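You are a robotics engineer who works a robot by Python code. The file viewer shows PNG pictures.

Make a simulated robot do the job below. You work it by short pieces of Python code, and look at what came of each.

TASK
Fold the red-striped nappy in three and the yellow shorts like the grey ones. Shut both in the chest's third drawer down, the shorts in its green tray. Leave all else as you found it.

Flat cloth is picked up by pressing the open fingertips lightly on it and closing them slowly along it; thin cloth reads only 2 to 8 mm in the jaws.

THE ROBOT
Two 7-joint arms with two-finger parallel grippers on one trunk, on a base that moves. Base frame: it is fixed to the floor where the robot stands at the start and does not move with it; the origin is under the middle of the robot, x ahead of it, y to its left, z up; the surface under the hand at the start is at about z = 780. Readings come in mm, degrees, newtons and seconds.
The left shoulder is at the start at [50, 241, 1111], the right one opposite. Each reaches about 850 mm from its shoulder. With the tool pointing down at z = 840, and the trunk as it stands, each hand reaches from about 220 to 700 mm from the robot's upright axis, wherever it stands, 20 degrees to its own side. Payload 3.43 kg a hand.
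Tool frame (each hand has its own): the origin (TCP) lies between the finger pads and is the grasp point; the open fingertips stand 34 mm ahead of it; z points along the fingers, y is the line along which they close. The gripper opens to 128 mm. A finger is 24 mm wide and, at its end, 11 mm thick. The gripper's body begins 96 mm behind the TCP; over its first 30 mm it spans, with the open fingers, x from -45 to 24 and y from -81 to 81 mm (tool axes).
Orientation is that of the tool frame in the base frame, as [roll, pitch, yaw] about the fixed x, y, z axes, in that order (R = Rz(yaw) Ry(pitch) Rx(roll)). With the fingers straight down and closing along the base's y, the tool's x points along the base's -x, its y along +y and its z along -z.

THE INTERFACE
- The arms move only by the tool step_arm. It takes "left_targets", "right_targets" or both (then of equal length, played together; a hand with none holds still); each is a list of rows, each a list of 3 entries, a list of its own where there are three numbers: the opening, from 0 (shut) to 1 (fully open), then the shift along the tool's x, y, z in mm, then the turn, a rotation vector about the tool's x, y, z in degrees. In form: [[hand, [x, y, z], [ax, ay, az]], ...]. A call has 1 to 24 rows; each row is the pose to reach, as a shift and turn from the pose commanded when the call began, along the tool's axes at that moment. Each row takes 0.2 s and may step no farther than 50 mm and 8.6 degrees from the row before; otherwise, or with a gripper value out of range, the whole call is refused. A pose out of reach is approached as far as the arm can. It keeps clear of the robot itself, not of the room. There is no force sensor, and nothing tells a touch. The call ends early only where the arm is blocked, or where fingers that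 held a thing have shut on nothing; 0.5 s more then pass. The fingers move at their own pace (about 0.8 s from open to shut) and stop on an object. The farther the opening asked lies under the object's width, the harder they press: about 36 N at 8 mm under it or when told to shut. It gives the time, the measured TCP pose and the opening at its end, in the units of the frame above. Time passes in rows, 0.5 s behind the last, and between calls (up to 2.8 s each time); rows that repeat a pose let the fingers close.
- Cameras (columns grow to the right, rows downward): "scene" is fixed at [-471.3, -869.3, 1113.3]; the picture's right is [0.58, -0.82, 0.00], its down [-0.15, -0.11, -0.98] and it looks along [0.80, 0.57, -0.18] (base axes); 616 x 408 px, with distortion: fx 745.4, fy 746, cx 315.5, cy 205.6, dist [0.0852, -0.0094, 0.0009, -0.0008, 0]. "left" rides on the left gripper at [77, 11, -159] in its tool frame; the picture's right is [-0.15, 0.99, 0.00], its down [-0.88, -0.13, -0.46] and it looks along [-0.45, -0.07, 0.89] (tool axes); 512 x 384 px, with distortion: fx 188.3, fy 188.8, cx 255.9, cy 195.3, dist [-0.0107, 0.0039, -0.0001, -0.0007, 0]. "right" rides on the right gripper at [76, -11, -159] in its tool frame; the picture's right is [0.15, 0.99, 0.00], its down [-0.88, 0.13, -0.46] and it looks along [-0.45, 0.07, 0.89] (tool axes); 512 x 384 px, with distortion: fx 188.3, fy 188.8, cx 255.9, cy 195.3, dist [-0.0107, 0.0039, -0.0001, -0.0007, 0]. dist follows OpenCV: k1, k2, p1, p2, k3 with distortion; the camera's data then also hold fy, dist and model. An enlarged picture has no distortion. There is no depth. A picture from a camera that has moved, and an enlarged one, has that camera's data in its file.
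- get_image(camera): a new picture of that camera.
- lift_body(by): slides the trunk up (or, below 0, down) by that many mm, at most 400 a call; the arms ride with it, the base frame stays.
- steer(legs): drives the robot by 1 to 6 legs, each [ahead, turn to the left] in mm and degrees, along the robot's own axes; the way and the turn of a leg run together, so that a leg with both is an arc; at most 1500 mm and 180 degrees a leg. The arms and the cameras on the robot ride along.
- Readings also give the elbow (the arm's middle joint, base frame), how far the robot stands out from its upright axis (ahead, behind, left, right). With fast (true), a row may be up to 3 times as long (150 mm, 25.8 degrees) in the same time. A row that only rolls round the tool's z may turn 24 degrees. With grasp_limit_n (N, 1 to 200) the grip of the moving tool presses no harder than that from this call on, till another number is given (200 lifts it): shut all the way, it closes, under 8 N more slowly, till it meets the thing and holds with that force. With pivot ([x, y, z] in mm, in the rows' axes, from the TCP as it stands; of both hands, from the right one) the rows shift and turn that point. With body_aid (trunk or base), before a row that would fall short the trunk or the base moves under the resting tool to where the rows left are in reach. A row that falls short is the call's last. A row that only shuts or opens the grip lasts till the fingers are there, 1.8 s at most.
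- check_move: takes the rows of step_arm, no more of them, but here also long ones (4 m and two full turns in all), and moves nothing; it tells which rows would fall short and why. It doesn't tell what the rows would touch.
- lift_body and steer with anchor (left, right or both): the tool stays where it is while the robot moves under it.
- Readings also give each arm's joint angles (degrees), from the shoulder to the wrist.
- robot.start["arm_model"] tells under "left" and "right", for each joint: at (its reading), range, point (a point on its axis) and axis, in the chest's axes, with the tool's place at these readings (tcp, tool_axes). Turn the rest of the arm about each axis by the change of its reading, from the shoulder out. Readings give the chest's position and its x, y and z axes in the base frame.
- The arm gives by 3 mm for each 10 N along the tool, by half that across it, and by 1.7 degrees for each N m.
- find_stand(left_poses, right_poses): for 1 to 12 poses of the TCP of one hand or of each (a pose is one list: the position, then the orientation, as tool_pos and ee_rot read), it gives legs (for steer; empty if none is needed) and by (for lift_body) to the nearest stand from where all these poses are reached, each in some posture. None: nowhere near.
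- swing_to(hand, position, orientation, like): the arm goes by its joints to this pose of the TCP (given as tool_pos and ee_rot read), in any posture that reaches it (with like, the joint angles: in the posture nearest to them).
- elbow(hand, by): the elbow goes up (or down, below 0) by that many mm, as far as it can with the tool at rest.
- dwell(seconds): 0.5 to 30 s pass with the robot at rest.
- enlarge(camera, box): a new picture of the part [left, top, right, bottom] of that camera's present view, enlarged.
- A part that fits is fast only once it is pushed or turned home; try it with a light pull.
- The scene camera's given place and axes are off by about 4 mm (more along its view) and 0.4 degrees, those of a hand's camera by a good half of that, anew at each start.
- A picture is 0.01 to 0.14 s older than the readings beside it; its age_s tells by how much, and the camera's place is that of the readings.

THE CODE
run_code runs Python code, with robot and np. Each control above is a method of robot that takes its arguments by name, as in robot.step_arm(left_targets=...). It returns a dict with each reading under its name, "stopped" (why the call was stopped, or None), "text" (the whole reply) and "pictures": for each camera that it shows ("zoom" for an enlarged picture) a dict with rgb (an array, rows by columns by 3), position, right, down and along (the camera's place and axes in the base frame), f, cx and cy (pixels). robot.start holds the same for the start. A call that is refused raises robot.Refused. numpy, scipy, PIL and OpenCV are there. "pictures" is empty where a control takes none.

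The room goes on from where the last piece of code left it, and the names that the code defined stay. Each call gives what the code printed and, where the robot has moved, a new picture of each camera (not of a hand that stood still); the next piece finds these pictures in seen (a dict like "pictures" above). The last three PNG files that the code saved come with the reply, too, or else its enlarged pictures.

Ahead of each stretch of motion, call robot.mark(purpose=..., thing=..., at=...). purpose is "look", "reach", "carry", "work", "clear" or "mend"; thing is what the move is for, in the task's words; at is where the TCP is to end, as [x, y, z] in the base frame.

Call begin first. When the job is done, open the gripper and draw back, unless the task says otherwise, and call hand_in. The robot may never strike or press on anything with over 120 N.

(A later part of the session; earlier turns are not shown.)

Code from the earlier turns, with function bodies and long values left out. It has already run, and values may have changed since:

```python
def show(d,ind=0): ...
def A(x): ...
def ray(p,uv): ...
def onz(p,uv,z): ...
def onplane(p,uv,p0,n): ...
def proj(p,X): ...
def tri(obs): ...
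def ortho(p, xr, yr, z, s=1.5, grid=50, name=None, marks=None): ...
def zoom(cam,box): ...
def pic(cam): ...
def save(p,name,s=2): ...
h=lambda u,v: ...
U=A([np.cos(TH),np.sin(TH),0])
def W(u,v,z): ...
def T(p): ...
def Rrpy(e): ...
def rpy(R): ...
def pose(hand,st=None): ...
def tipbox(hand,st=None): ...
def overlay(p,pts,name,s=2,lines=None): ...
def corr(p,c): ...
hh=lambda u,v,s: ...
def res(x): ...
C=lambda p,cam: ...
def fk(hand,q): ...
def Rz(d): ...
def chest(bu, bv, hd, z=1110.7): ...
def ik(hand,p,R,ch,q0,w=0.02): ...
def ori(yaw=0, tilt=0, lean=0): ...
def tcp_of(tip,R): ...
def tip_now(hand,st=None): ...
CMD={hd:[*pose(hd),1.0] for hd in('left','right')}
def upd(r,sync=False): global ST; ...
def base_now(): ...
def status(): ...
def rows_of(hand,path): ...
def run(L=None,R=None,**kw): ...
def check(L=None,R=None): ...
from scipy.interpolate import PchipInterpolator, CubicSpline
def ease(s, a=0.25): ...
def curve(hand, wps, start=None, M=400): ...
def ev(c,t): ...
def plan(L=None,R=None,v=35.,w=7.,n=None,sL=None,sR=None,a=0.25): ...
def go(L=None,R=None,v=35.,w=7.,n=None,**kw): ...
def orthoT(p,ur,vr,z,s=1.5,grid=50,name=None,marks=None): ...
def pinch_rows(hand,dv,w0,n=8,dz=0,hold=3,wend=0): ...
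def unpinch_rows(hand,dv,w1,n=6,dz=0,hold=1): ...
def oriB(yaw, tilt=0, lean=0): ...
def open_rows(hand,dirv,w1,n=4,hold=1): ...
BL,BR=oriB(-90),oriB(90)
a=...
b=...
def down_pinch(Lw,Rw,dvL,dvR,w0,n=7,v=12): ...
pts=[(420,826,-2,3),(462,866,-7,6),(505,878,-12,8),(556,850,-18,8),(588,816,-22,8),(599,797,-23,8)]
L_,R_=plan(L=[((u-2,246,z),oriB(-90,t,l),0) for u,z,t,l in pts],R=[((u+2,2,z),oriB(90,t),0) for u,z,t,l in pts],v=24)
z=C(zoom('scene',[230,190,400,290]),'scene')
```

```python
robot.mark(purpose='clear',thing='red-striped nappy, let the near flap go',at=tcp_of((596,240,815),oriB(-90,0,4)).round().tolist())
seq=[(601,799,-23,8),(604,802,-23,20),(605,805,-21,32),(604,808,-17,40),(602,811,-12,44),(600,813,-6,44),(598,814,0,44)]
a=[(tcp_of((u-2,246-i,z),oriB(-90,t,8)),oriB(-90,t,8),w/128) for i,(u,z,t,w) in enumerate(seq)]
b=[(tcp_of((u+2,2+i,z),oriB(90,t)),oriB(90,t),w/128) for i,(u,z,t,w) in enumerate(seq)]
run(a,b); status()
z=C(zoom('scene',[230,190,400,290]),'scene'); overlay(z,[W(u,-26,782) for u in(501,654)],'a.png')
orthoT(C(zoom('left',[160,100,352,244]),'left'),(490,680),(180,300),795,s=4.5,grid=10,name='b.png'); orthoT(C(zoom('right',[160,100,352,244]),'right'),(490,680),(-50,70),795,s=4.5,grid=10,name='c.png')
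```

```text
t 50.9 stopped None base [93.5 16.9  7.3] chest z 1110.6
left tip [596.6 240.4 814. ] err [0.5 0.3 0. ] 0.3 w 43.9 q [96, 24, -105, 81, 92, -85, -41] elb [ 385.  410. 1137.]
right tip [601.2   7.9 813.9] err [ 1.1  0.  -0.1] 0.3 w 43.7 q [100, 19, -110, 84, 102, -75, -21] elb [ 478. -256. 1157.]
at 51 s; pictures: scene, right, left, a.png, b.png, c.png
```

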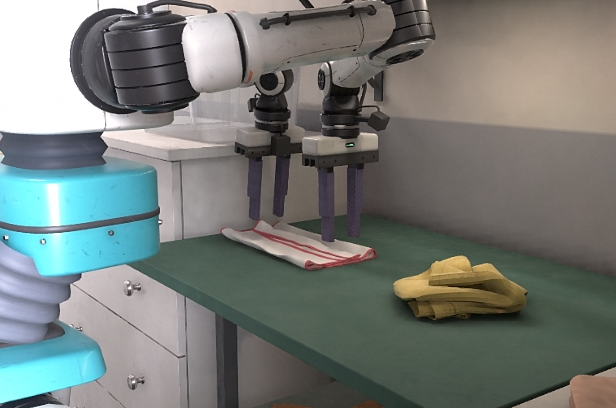

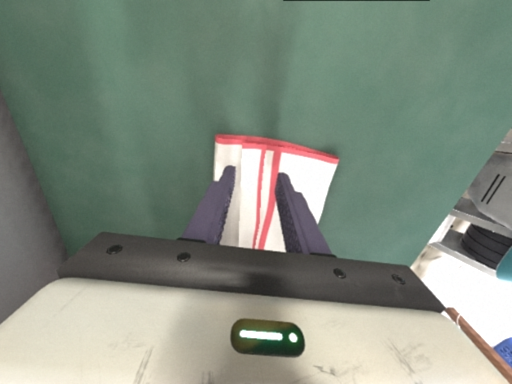

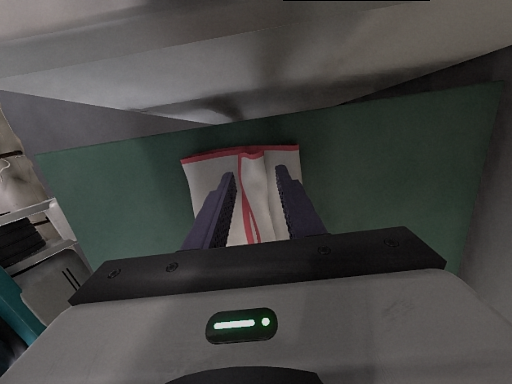

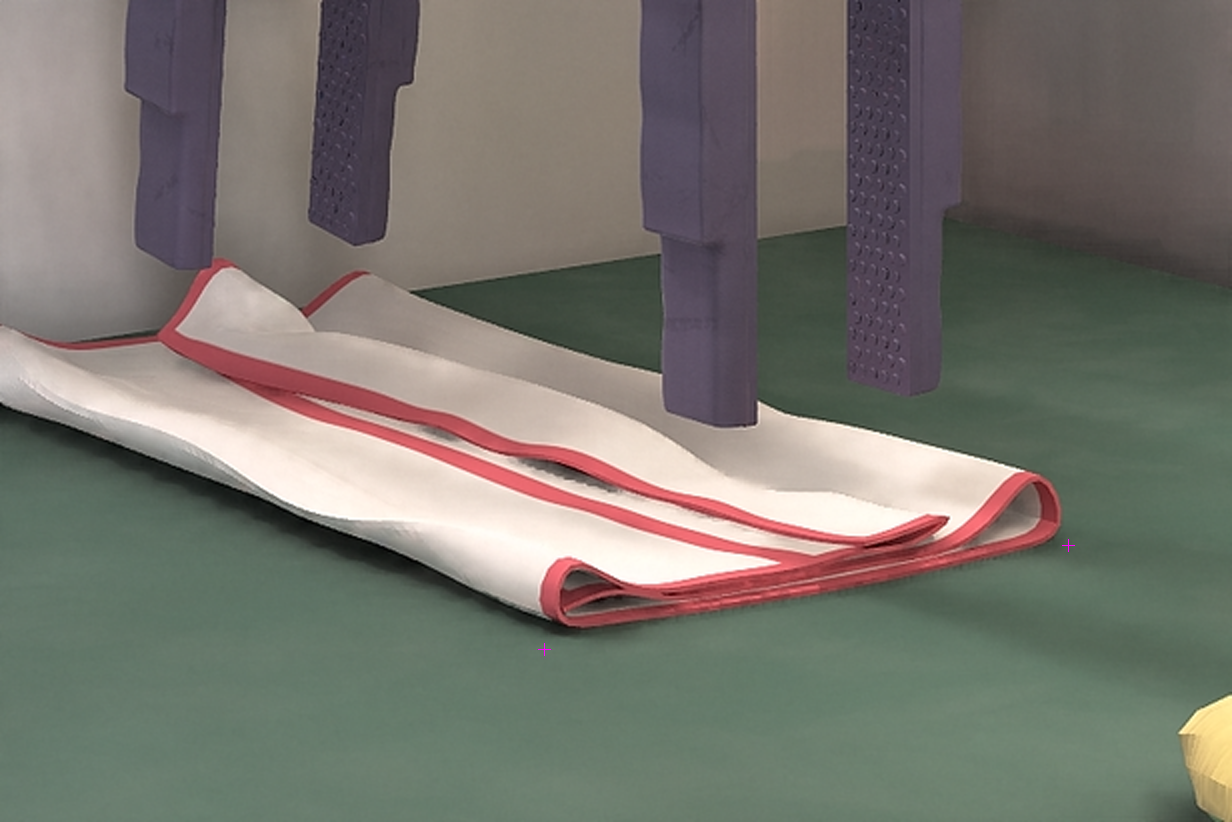

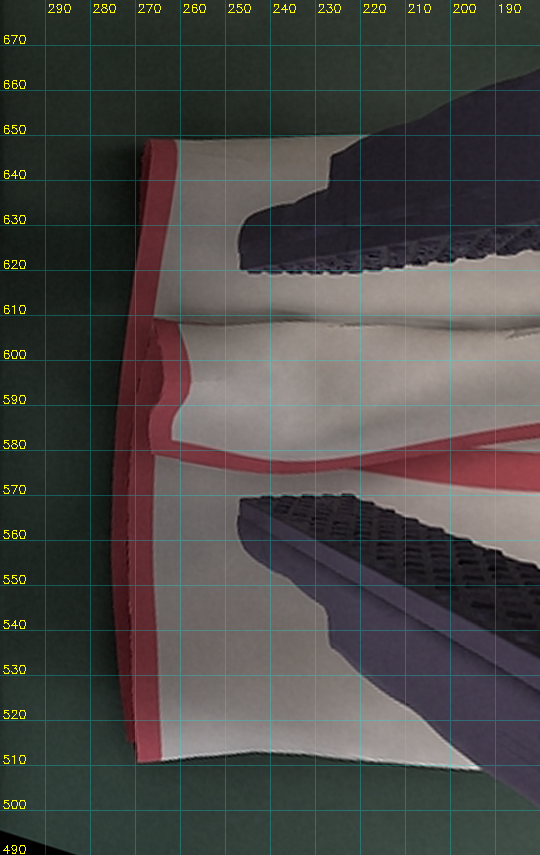

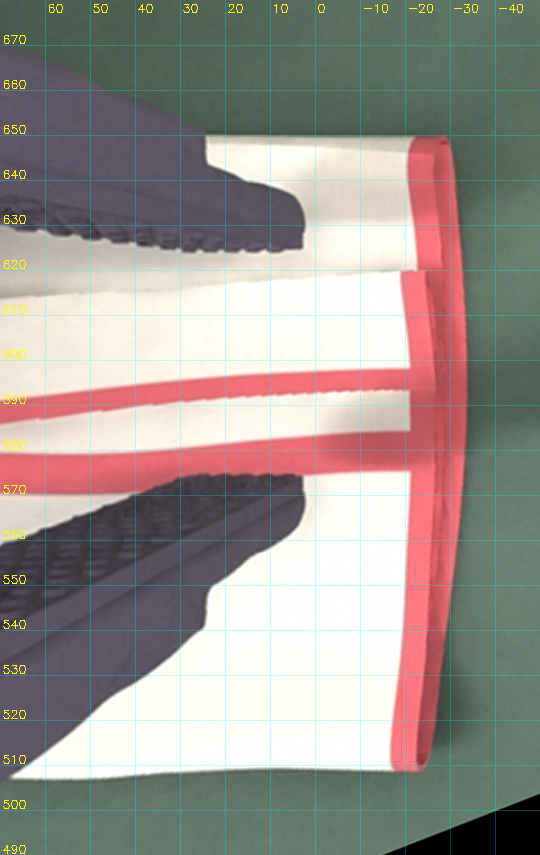

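```python
robot.mark(purpose='mend',thing='red-striped nappy, turn the second cuff open',at=tcp_of((665,228,825),BL).round().tolist())
prof=[(-4,812,26),(-9,806,8),(-8,798,0),(-6,791,0),(-4,788,0),(0,787.7,0),(3,790,0),(6,794,0),(10,798,0),(16,802,0),(26,804,0),(40,804,0),(56,804,0),(72,808,0),(86,825,0)]
a=[];b=[]
for i,(f,z,w) in enumerate(prof):
    Rl=oriB(-90,0,max(0,6-2*i)); fl=f if f<16 else f+(f-16)*0.25
    a.append((tcp_of((576-11+fl+(12 if i==0 else 0),max(228,237-3*i),z),Rl),Rl,w/128))
    b.append((tcp_of((592-11+f+(8 if i==0 else 0),min(22,11+4*i),z),BR),BR,w/128))
run(a,b); status()
z=C(zoom('scene',[210,190,400,290]),'scene'); overlay(z,[W(u,-26,782) for u in(501,654)],'a.png')
orthoT(C(pic('left'),'left'),(450,700),(100,320),790,s=3,grid=20,name='b.png'); orthoT(C(pic('right'),'right'),(450,700),(-60,160),790,s=3,grid=20,name='c.png')
```

```text
t 54.4 stopped None base [93.5 16.9  7.3] chest z 1110.3
left tip [668.7 227.7 825. ] err [ 0.3 -0.3  0. ] 0.2 w 0.0 q [93, 16, -99, 55, 97, -85, -59] elb [ 404.  368. 1121.]
right tip [666.9  21.9 825. ] err [ 0.  -0.2  0. ] 0.3 w 0.0 q [98, 10, -108, 60, 105, -80, -35] elb [ 483. -210. 1145.]
at 54 s; pictures: scene, right, left, a.png, b.png, c.png
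```

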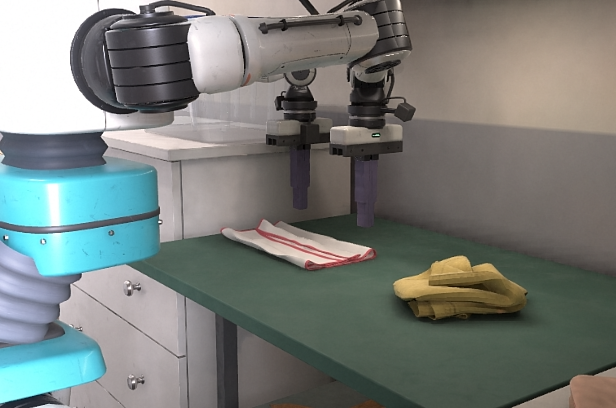

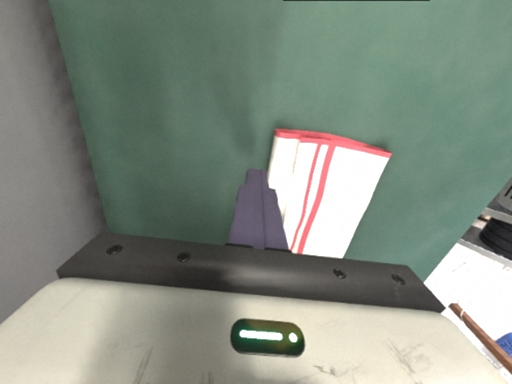

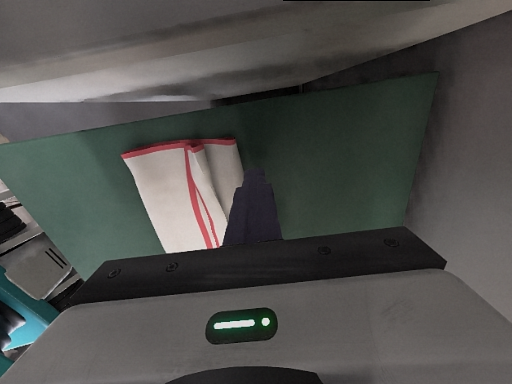

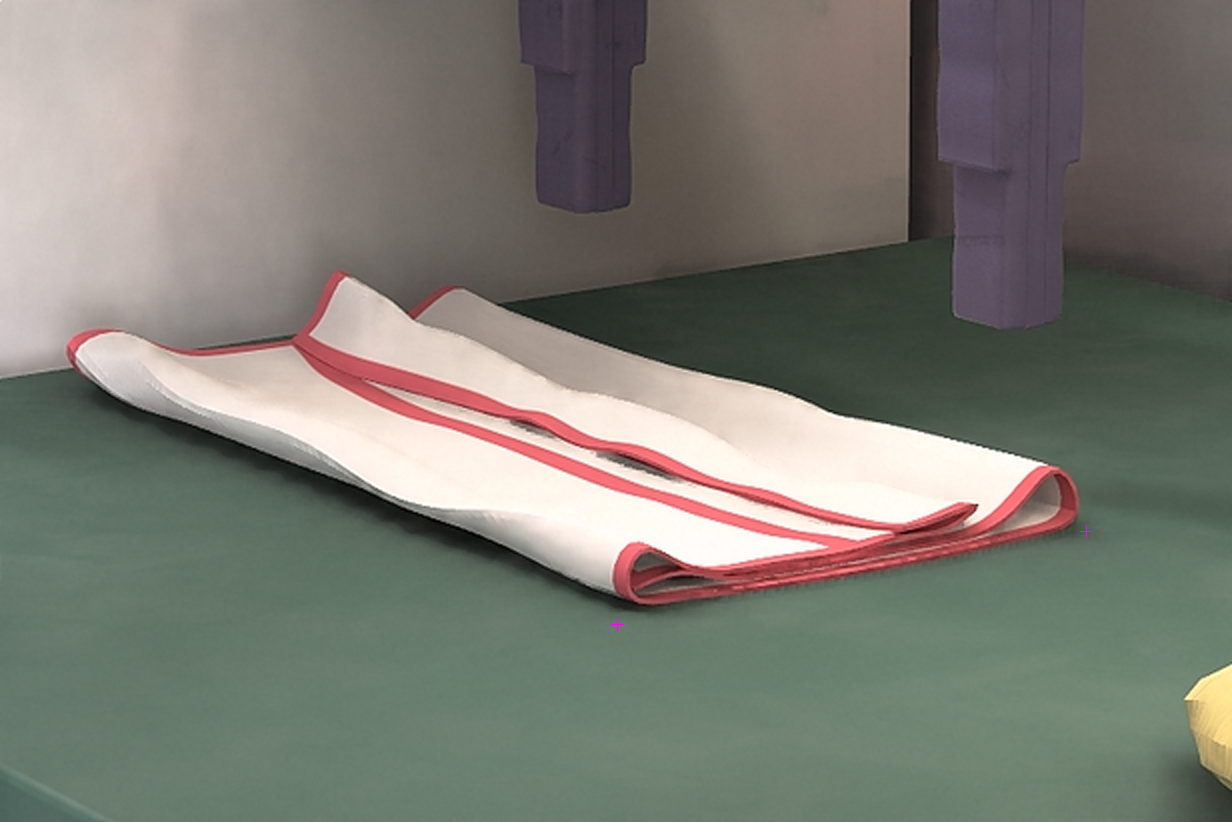

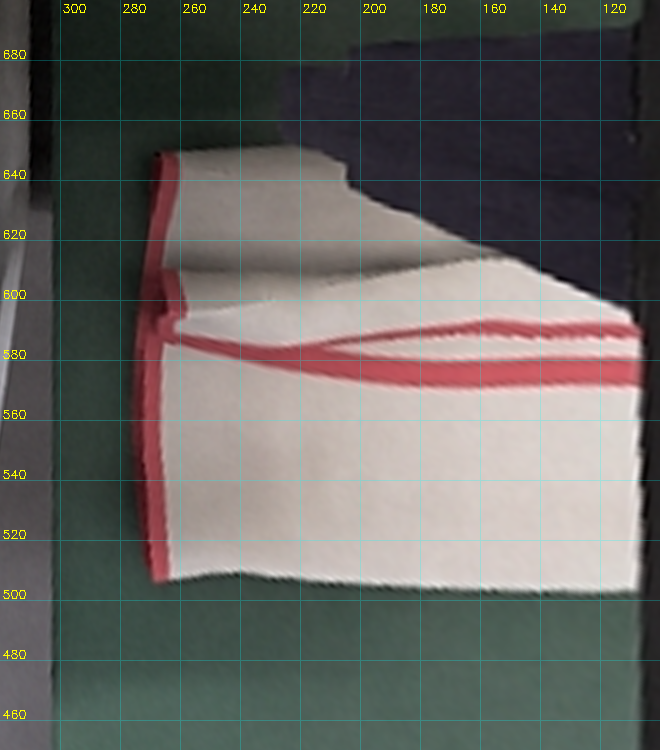

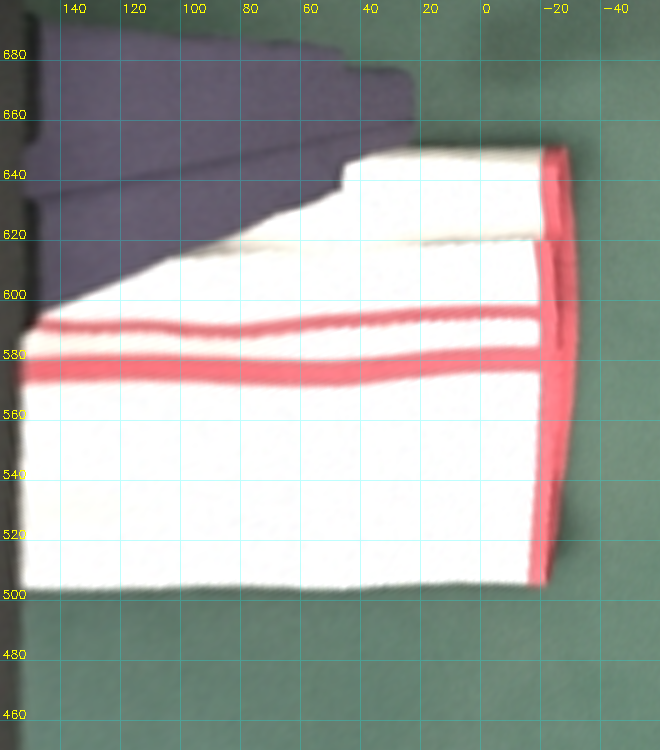

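```python
Sa=C(zoom('scene',[255,215,365,275]),'scene'); save(Sa,'a.png')
Ra=C(zoom('right',[260,120,400,260]),'right'); La=C(zoom('left',[110,120,250,260]),'left')
save(Ra,'b.png'); save(La,'c.png')
```

```text
at 54 s; pictures: a.png, b.png, c.png
```

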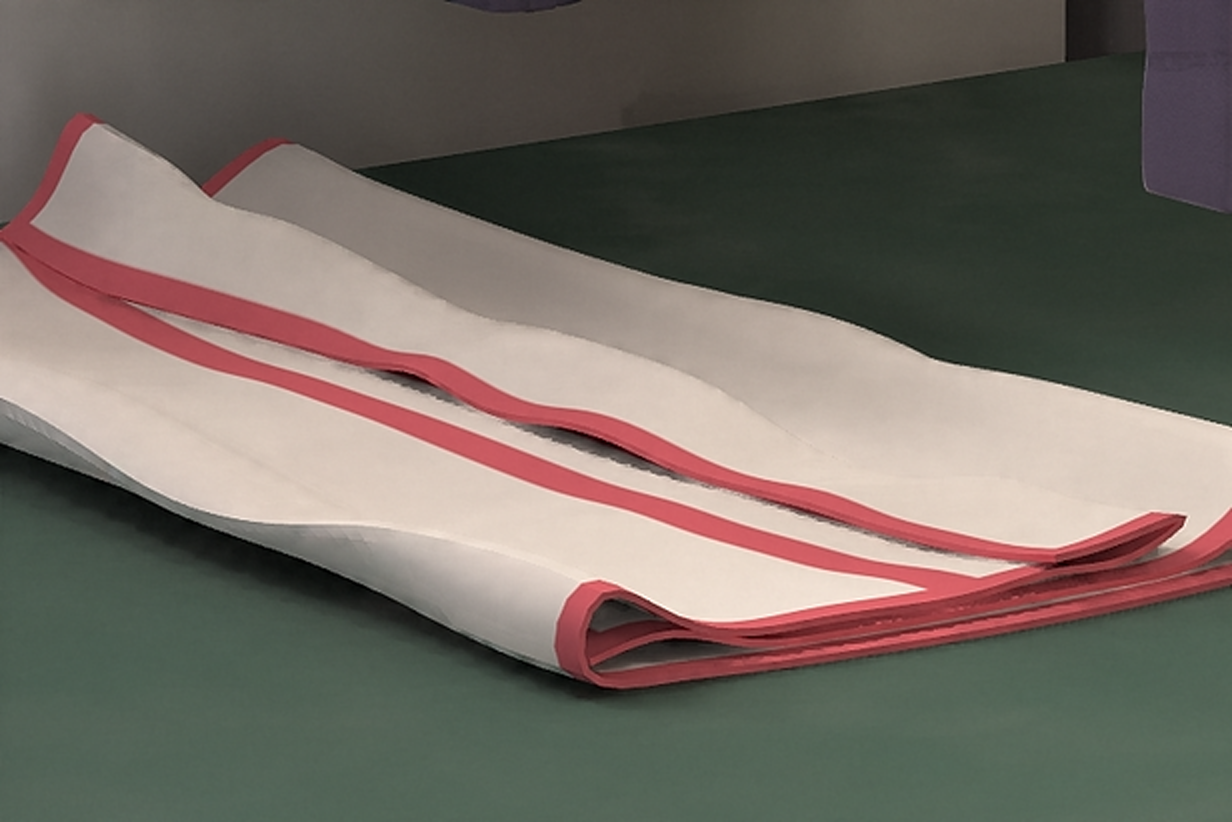

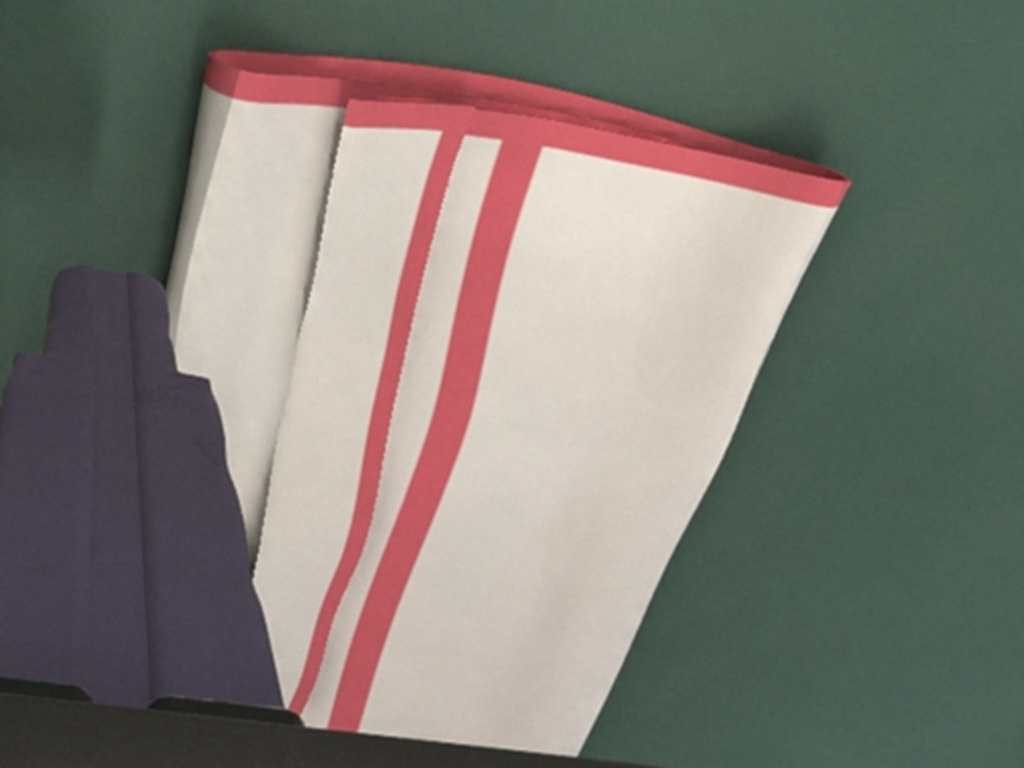

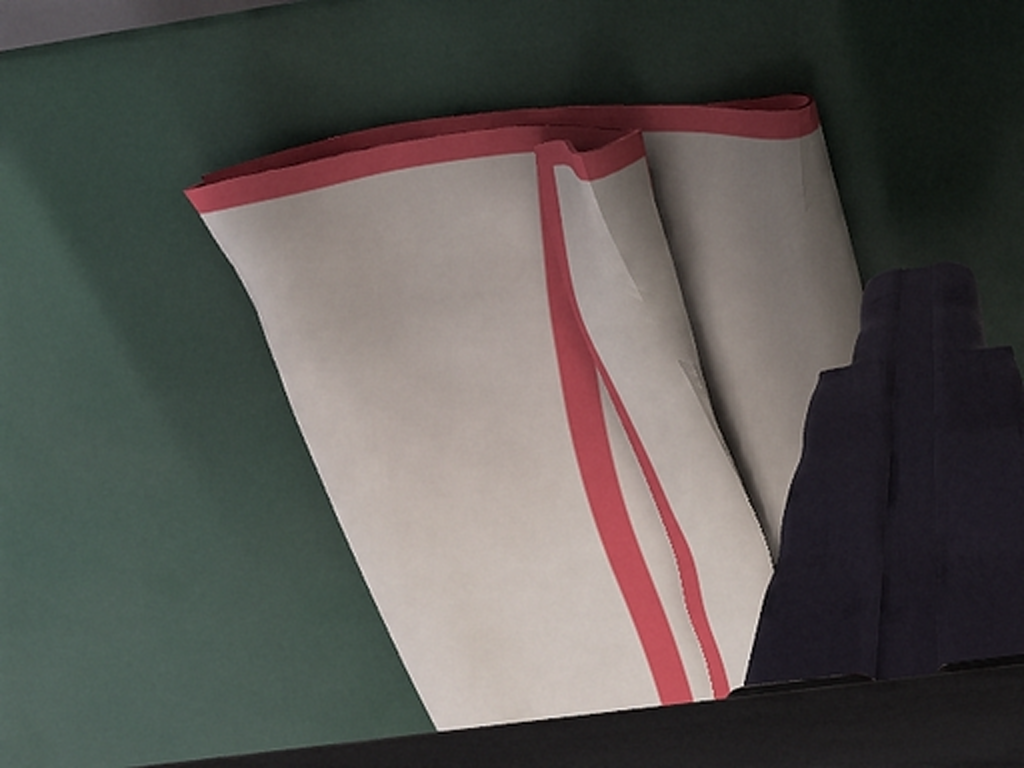

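```python
def curve3d(p1,pts1,p2,pts2):
    pts2=A(pts2); t=np.arange(len(pts2)); d=PchipInterpolator(t,pts2)(np.linspace(0,t[-1],400))
    v2=ray(p2,d); o2=A(p2['position']); o1=A(p1['position']); out=[]
    for q in pts1:
        v1=ray(p1,q)[0]; n=np.cross(v1,o2-o1); n/=np.linalg.norm(n)
        e=np.abs(v2@n); k=e.argmin(); X,er=tri([(p1,q),(p2,d[k])]); out.append(np.r_[T(X),er[0]])
    return A(out).round(1)
H=lambda L:[h(*p) for p in L]
print('edge R\n',curve3d(Sa,H([(1055,560),(900,532),(750,488),(650,450),(590,425),(510,417)]),Ra,H([(472,107),(425,270),(385,450),(362,560),(335,620),(303,715)])))
print('edge L\n',curve3d(Sa,H([(10,238),(100,292),(250,333),(350,362),(420,367),(470,398)]),La,H([(535,146),(555,250),(585,345),(640,480),(675,560),(690,640),(715,697)])))
print('stripe R\n',curve3d(Sa,H([(925,590),(800,565),(700,535),(600,503),(500,470)]),Ra,H([(541,148),(505,265),(470,420),(435,520),(385,630),(357,730)])))
print('stripe L\n',curve3d(Sa,H([(100,320),(200,365),(300,395),(400,430)]),La,H([(535,153),(548,300),(575,460),(610,580),(660,703)])))
```

```text
edge R
 [[ 5.935e+02 -2.350e+01  7.911e+02  0.000e+00]
 [ 5.919e+02  1.250e+01  7.882e+02  1.000e-01]
 [ 5.893e+02  4.750e+01  7.884e+02  0.000e+00]
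 [ 5.876e+02  7.170e+01  7.899e+02  1.000e-01]
 [ 5.865e+02  8.660e+01  7.911e+02  0.000e+00]
 [ 5.867e+02  1.093e+02  7.880e+02  0.000e+00]]
edge L
 [[5.865e+02 2.631e+02 7.902e+02 0.000e+00]
 [5.825e+02 2.271e+02 7.876e+02 0.000e+00]
 [5.852e+02 1.840e+02 7.881e+02 1.000e-01]
 [5.879e+02 1.576e+02 7.877e+02 0.000e+00]
 [5.868e+02 1.352e+02 7.913e+02 0.000e+00]
 [5.856e+02 1.190e+02 7.894e+02 0.000e+00]]
stripe R
 [[ 5.746e+02 -1.620e+01  7.879e+02  0.000e+00]
 [ 5.726e+02  1.230e+01  7.860e+02  0.000e+00]
 [ 5.701e+02  3.470e+01  7.865e+02  1.000e-01]
 [ 5.684e+02  5.860e+01  7.868e+02  0.000e+00]
 [ 5.690e+02  8.690e+01  7.863e+02  0.000e+00]]
stripe L
 [[573.7 213.1 786.5   0. ]
 [568.8 174.  786.7   0. ]
 [568.4 143.4 787.6   0. ]
 [569.2 115.3 787.2   0. ]]
at 54 s; pictures: none, as the robot has not moved
```

```python
Rl=oriB(-90,0,0)
robot.mark(purpose='mend',thing='red-striped nappy, turn the second cuff open',at=tcp_of((590,228,797),BL).round().tolist())
a,b=plan(L=[((610,229,826),Rl,0),((572,229,812),Rl,0),((568,229,790),Rl,0)],R=[((610,62,826),BR,0),((576,80,812),BR,0),((572,80,790),BR,0)],v=25)
for f,z in[(-3,785.5),(-2,785),(1,785),(3.5,785.5),(6,788),(8.5,791),(11,794),(14,796)]:
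    a.append((tcp_of((582.5-11+f,229,z),Rl),Rl,0)); b.append((tcp_of((586.5-11+f,80,z),BR),BR,0))
run(a,b); status()
Sa=C(zoom('scene',[240,205,380,275]),'scene'); save(Sa,'a.png')
save(zoom('right',[190,100,330,220]),'b.png'); save(zoom('left',[190,100,330,220]),'c.png')
```

```text
t 57.8 stopped None base [93.5 16.9  7.3] chest z 1111.0
left tip [585.9 228.9 795.4] err [ 0.4 -0.1 -0.6] 0.2 w 0.0 q [92, 29, -102, 85, 93, -79, -43] elb [ 372.  433. 1119.]
right tip [590.3  80.2 795.9] err [ 0.9  0.1 -0.1] 0.2 w 0.0 q [96, 7, -108, 74, 102, -75, -18] elb [ 483. -191. 1140.]
at 58 s; pictures: scene, right, left, a.png, b.png, c.png
```

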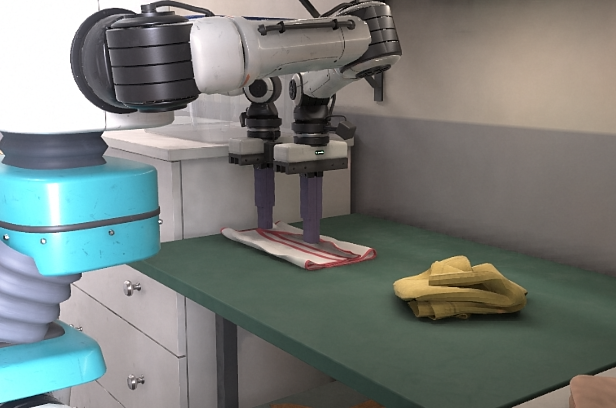

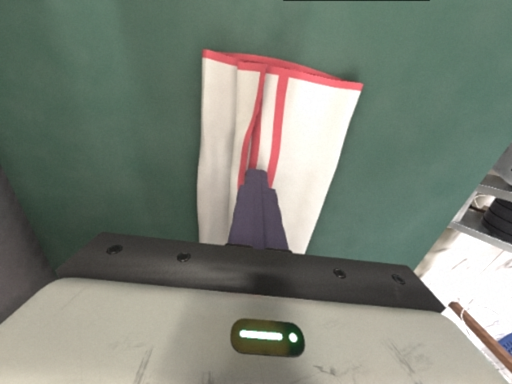

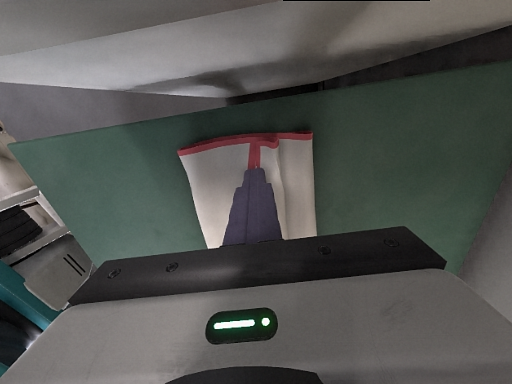

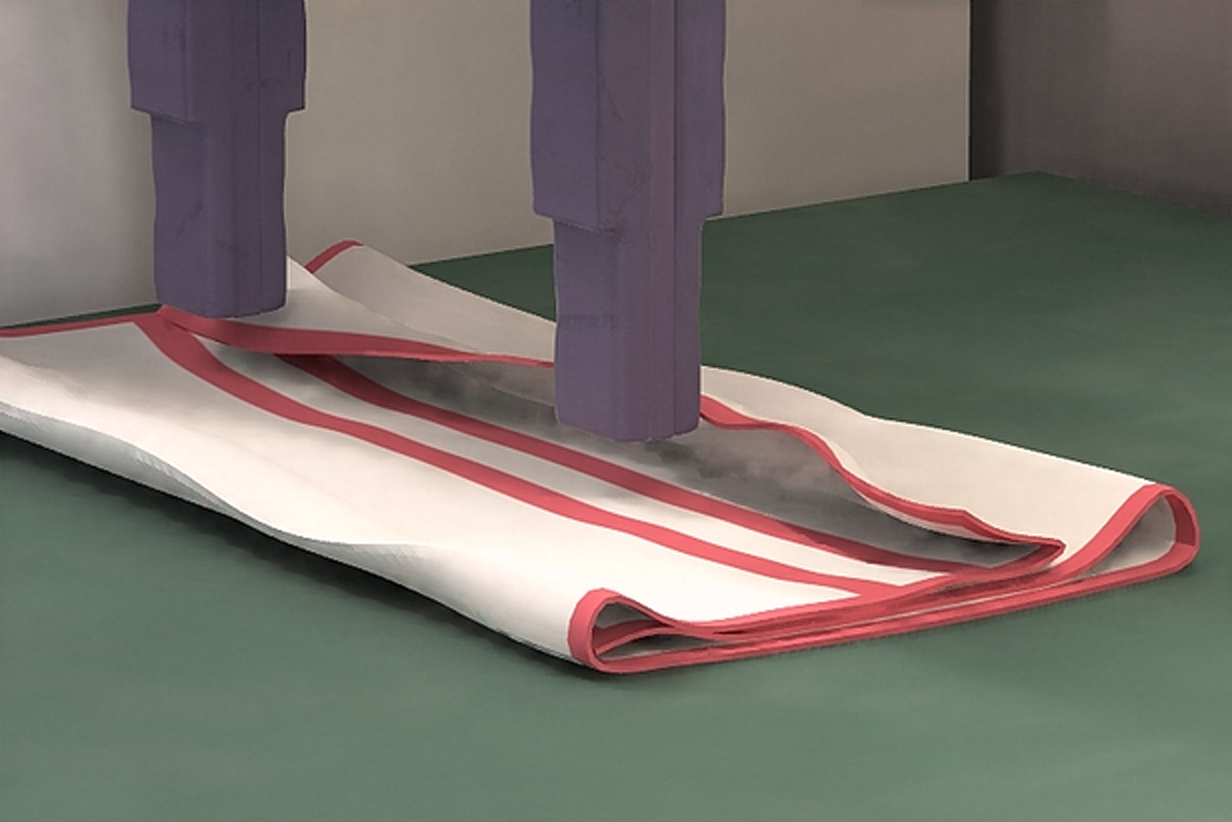

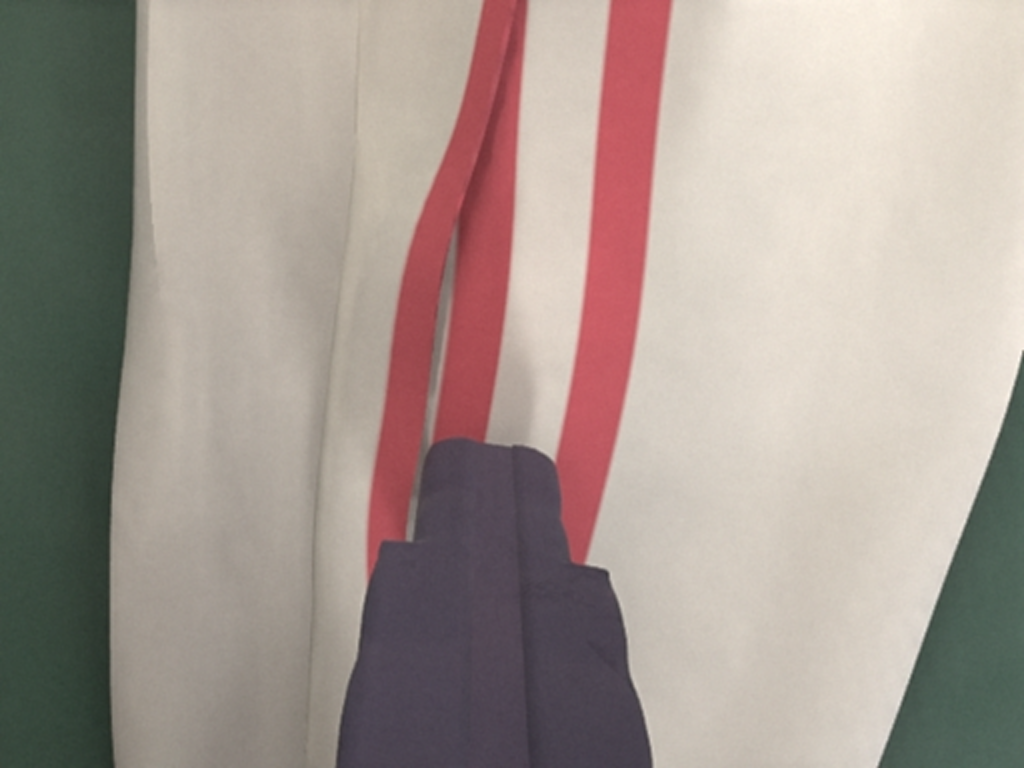

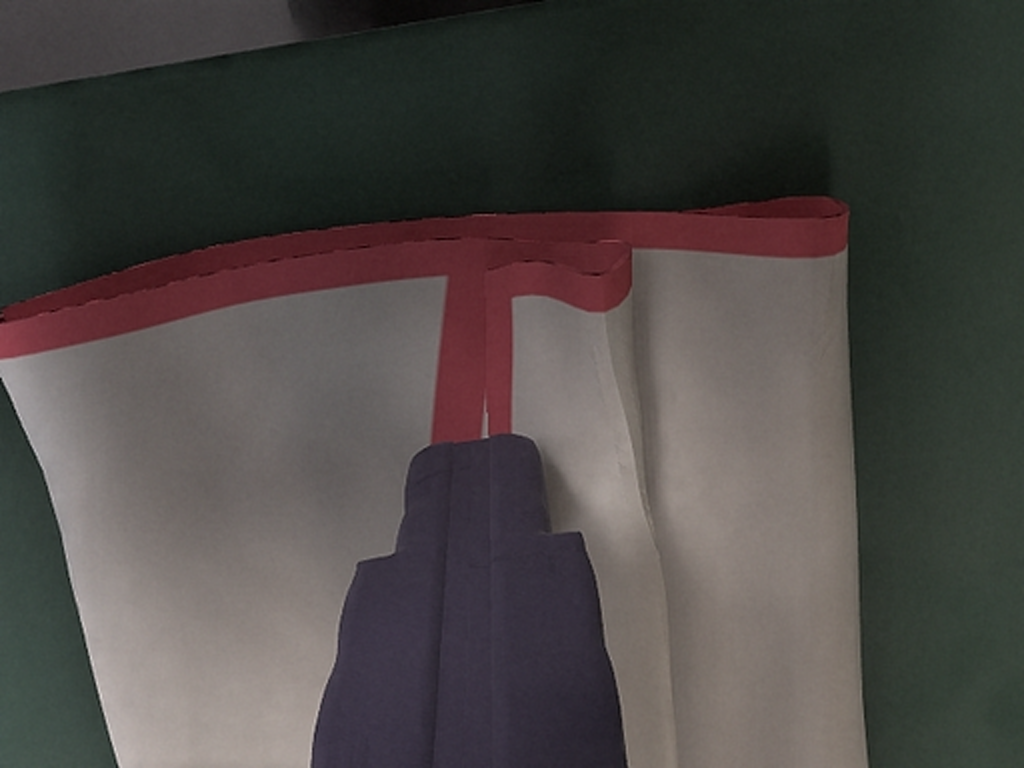

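```python
print(T(onplane(Sa,H([(250,350),(300,354),(350,354),(400,356),(450,358),(500,362)]),W(590,0,0),U)).round(0))
a,b=plan(L=[((572,212,798),Rl,0),((572,183,789),Rl,0),((585,183,789),Rl,0),((594,184,792),Rl,0)],R=[((594,77,796),BR,0),((597,72,796),BR,0),((600,66,796),BR,0),((602,62,796),BR,0)],v=12)
check(a,b); run(a,b); status()
Sa=C(zoom('scene',[240,205,380,275]),'scene'); save(Sa,'a.png')
save(zoom('right',[190,60,330,220]),'b.png'); save(zoom('left',[190,60,330,220]),'c.png')
```

```text
[[590. 222. 790.]
 [590. 202. 793.]
 [590. 182. 796.]
 [590. 163. 800.]
 [590. 144. 803.]
 [590. 126. 805.]]
every row is in reach
t 60.4 stopped None base [93.5 16.9  7.3] chest z 1110.7
left tip [594.3 184.  791.1] err [ 0.3  0.  -0.9] 0.2 w 0.0 q [92, 22, -102, 80, 94, -79, -40] elb [ 391.  398. 1117.]
right tip [603.2  62.  796. ] err [ 1.3 -0.1  0. ] 0.2 w 0.0 q [96, 9, -108, 74, 101, -75, -21] elb [ 484. -205. 1138.]
at 61 s; pictures: scene, right, left, a.png, b.png, c.png
```

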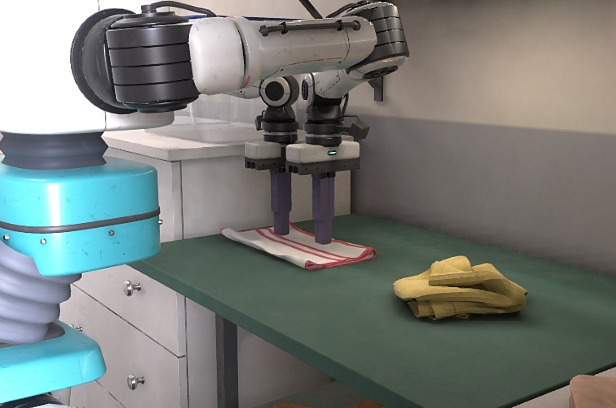

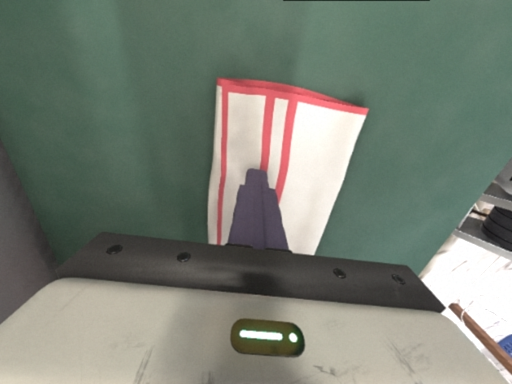

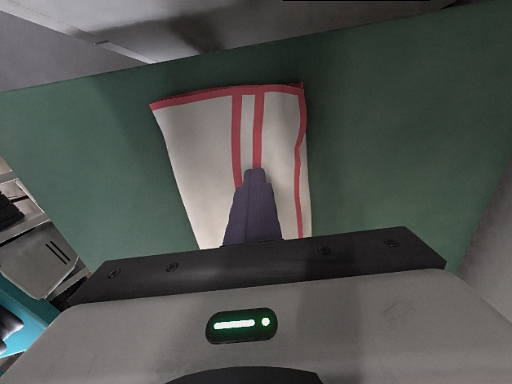

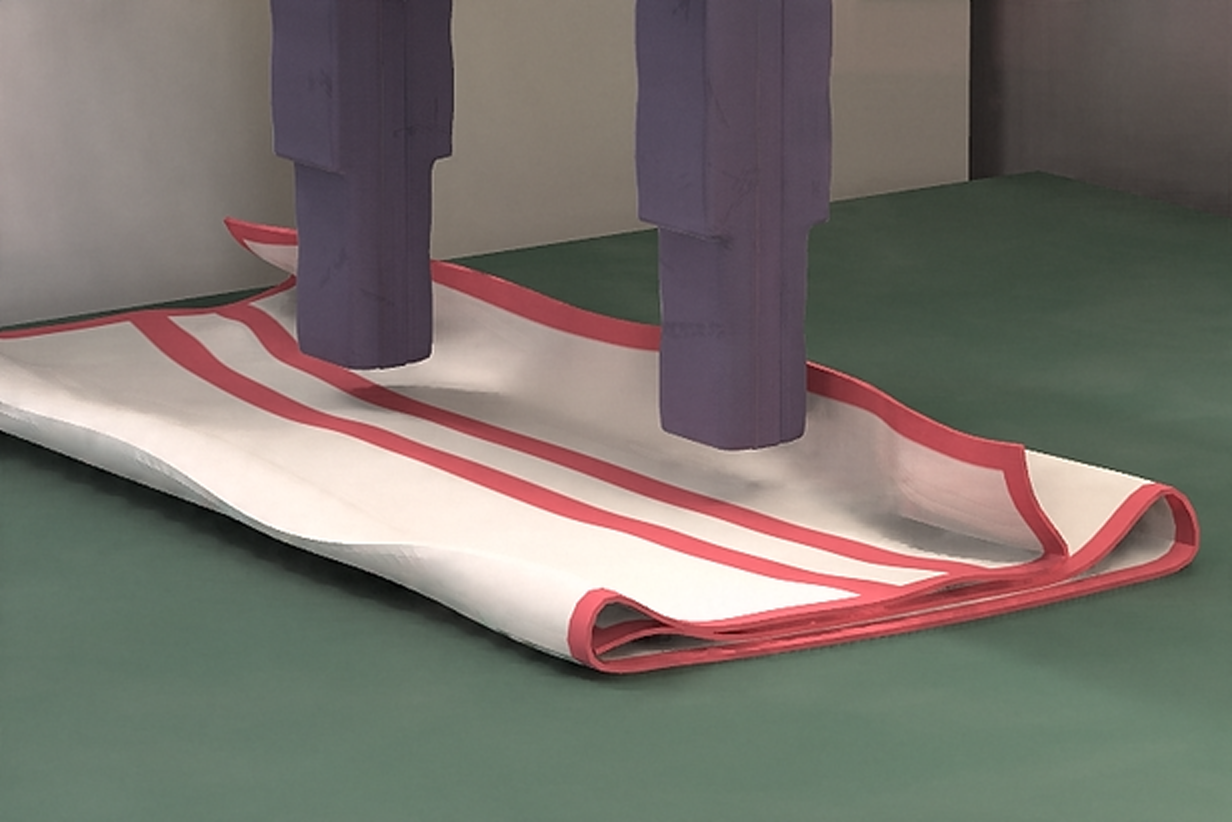

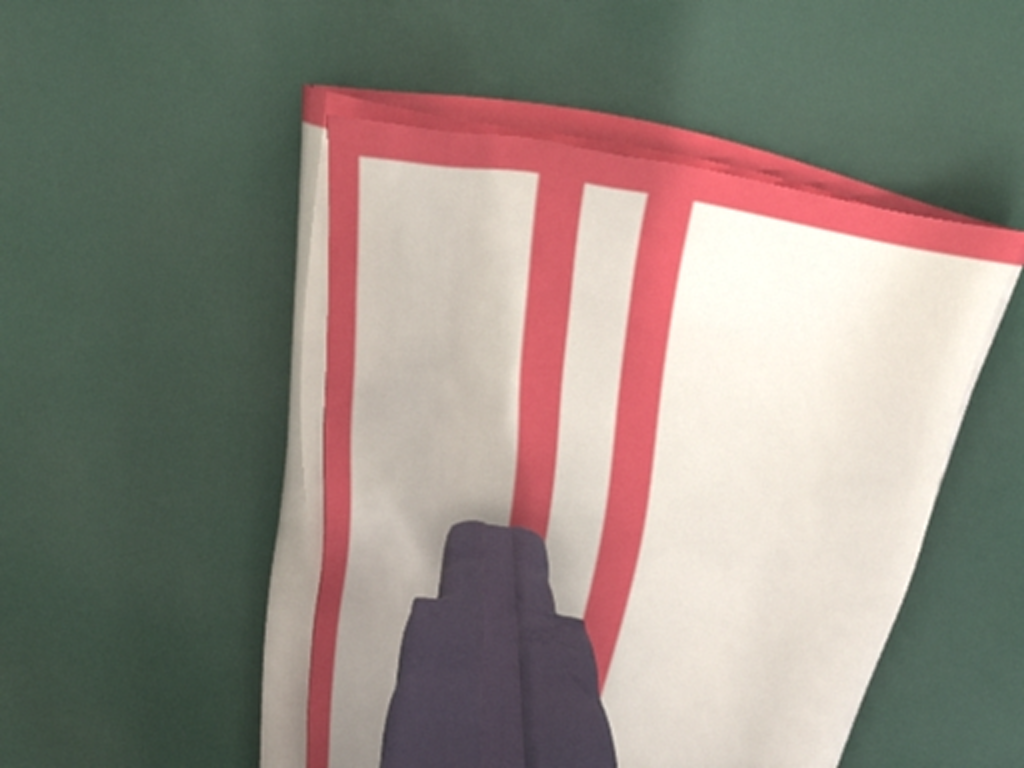

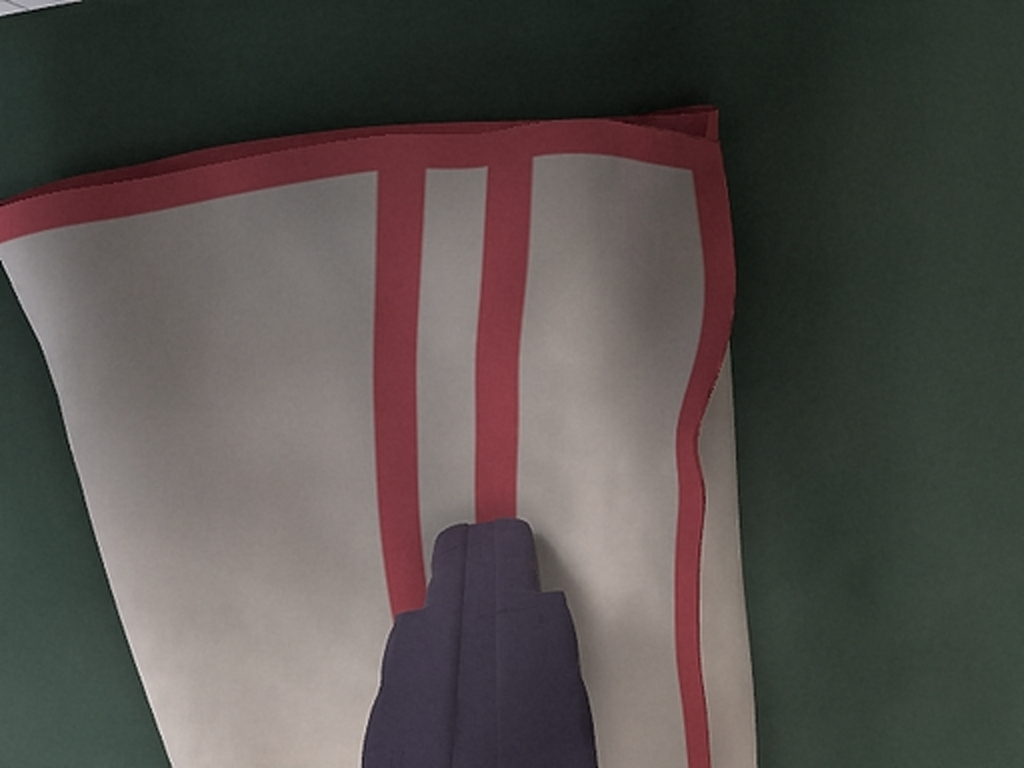

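```python
robot.mark(purpose='clear',thing='red-striped nappy',at=tcp_of((490,170,950),ori(0,0)).round().tolist())
L_,R_=plan(L=[((590,184,850),oriB(-75),20),((490,170,950),ori(0,0),50)],R=[((595,40,850),oriB(75),20),((470,-190,950),ori(0,0),50)],v=42,w=8)
check(L_,R_); run(L_,R_); status()
Sa=C(zoom('scene',[210,200,390,290]),'scene'); save(Sa,'a.png')
orthoT(C(zoom('left',[130,100,380,260]),'left'),(450,700),(-70,320),790,s=2.6,grid=20,name='b.png')
save(zoom('right',[0,0,260,150]),'c.png')
```

```text
every row is in reach
t 64.3 stopped None base [93.5 16.9  7.3] chest z 1110.3
left tip [490.5 170.  950.3] err [ 0.3 -0.   0.3] 0.4 w 48.9 q [114, 30, -98, 105, 110, -89, 65] elb [ 347.  434. 1220.]
right tip [ 470.2 -190.5  950.3] err [ 0.  -0.6  0.3] 0.3 w 48.9 q [132, 62, -114, 125, 112, -90, 67] elb [ 335. -460. 1212.]
at 64 s; pictures: scene, right, left, a.png, b.png, c.png
```

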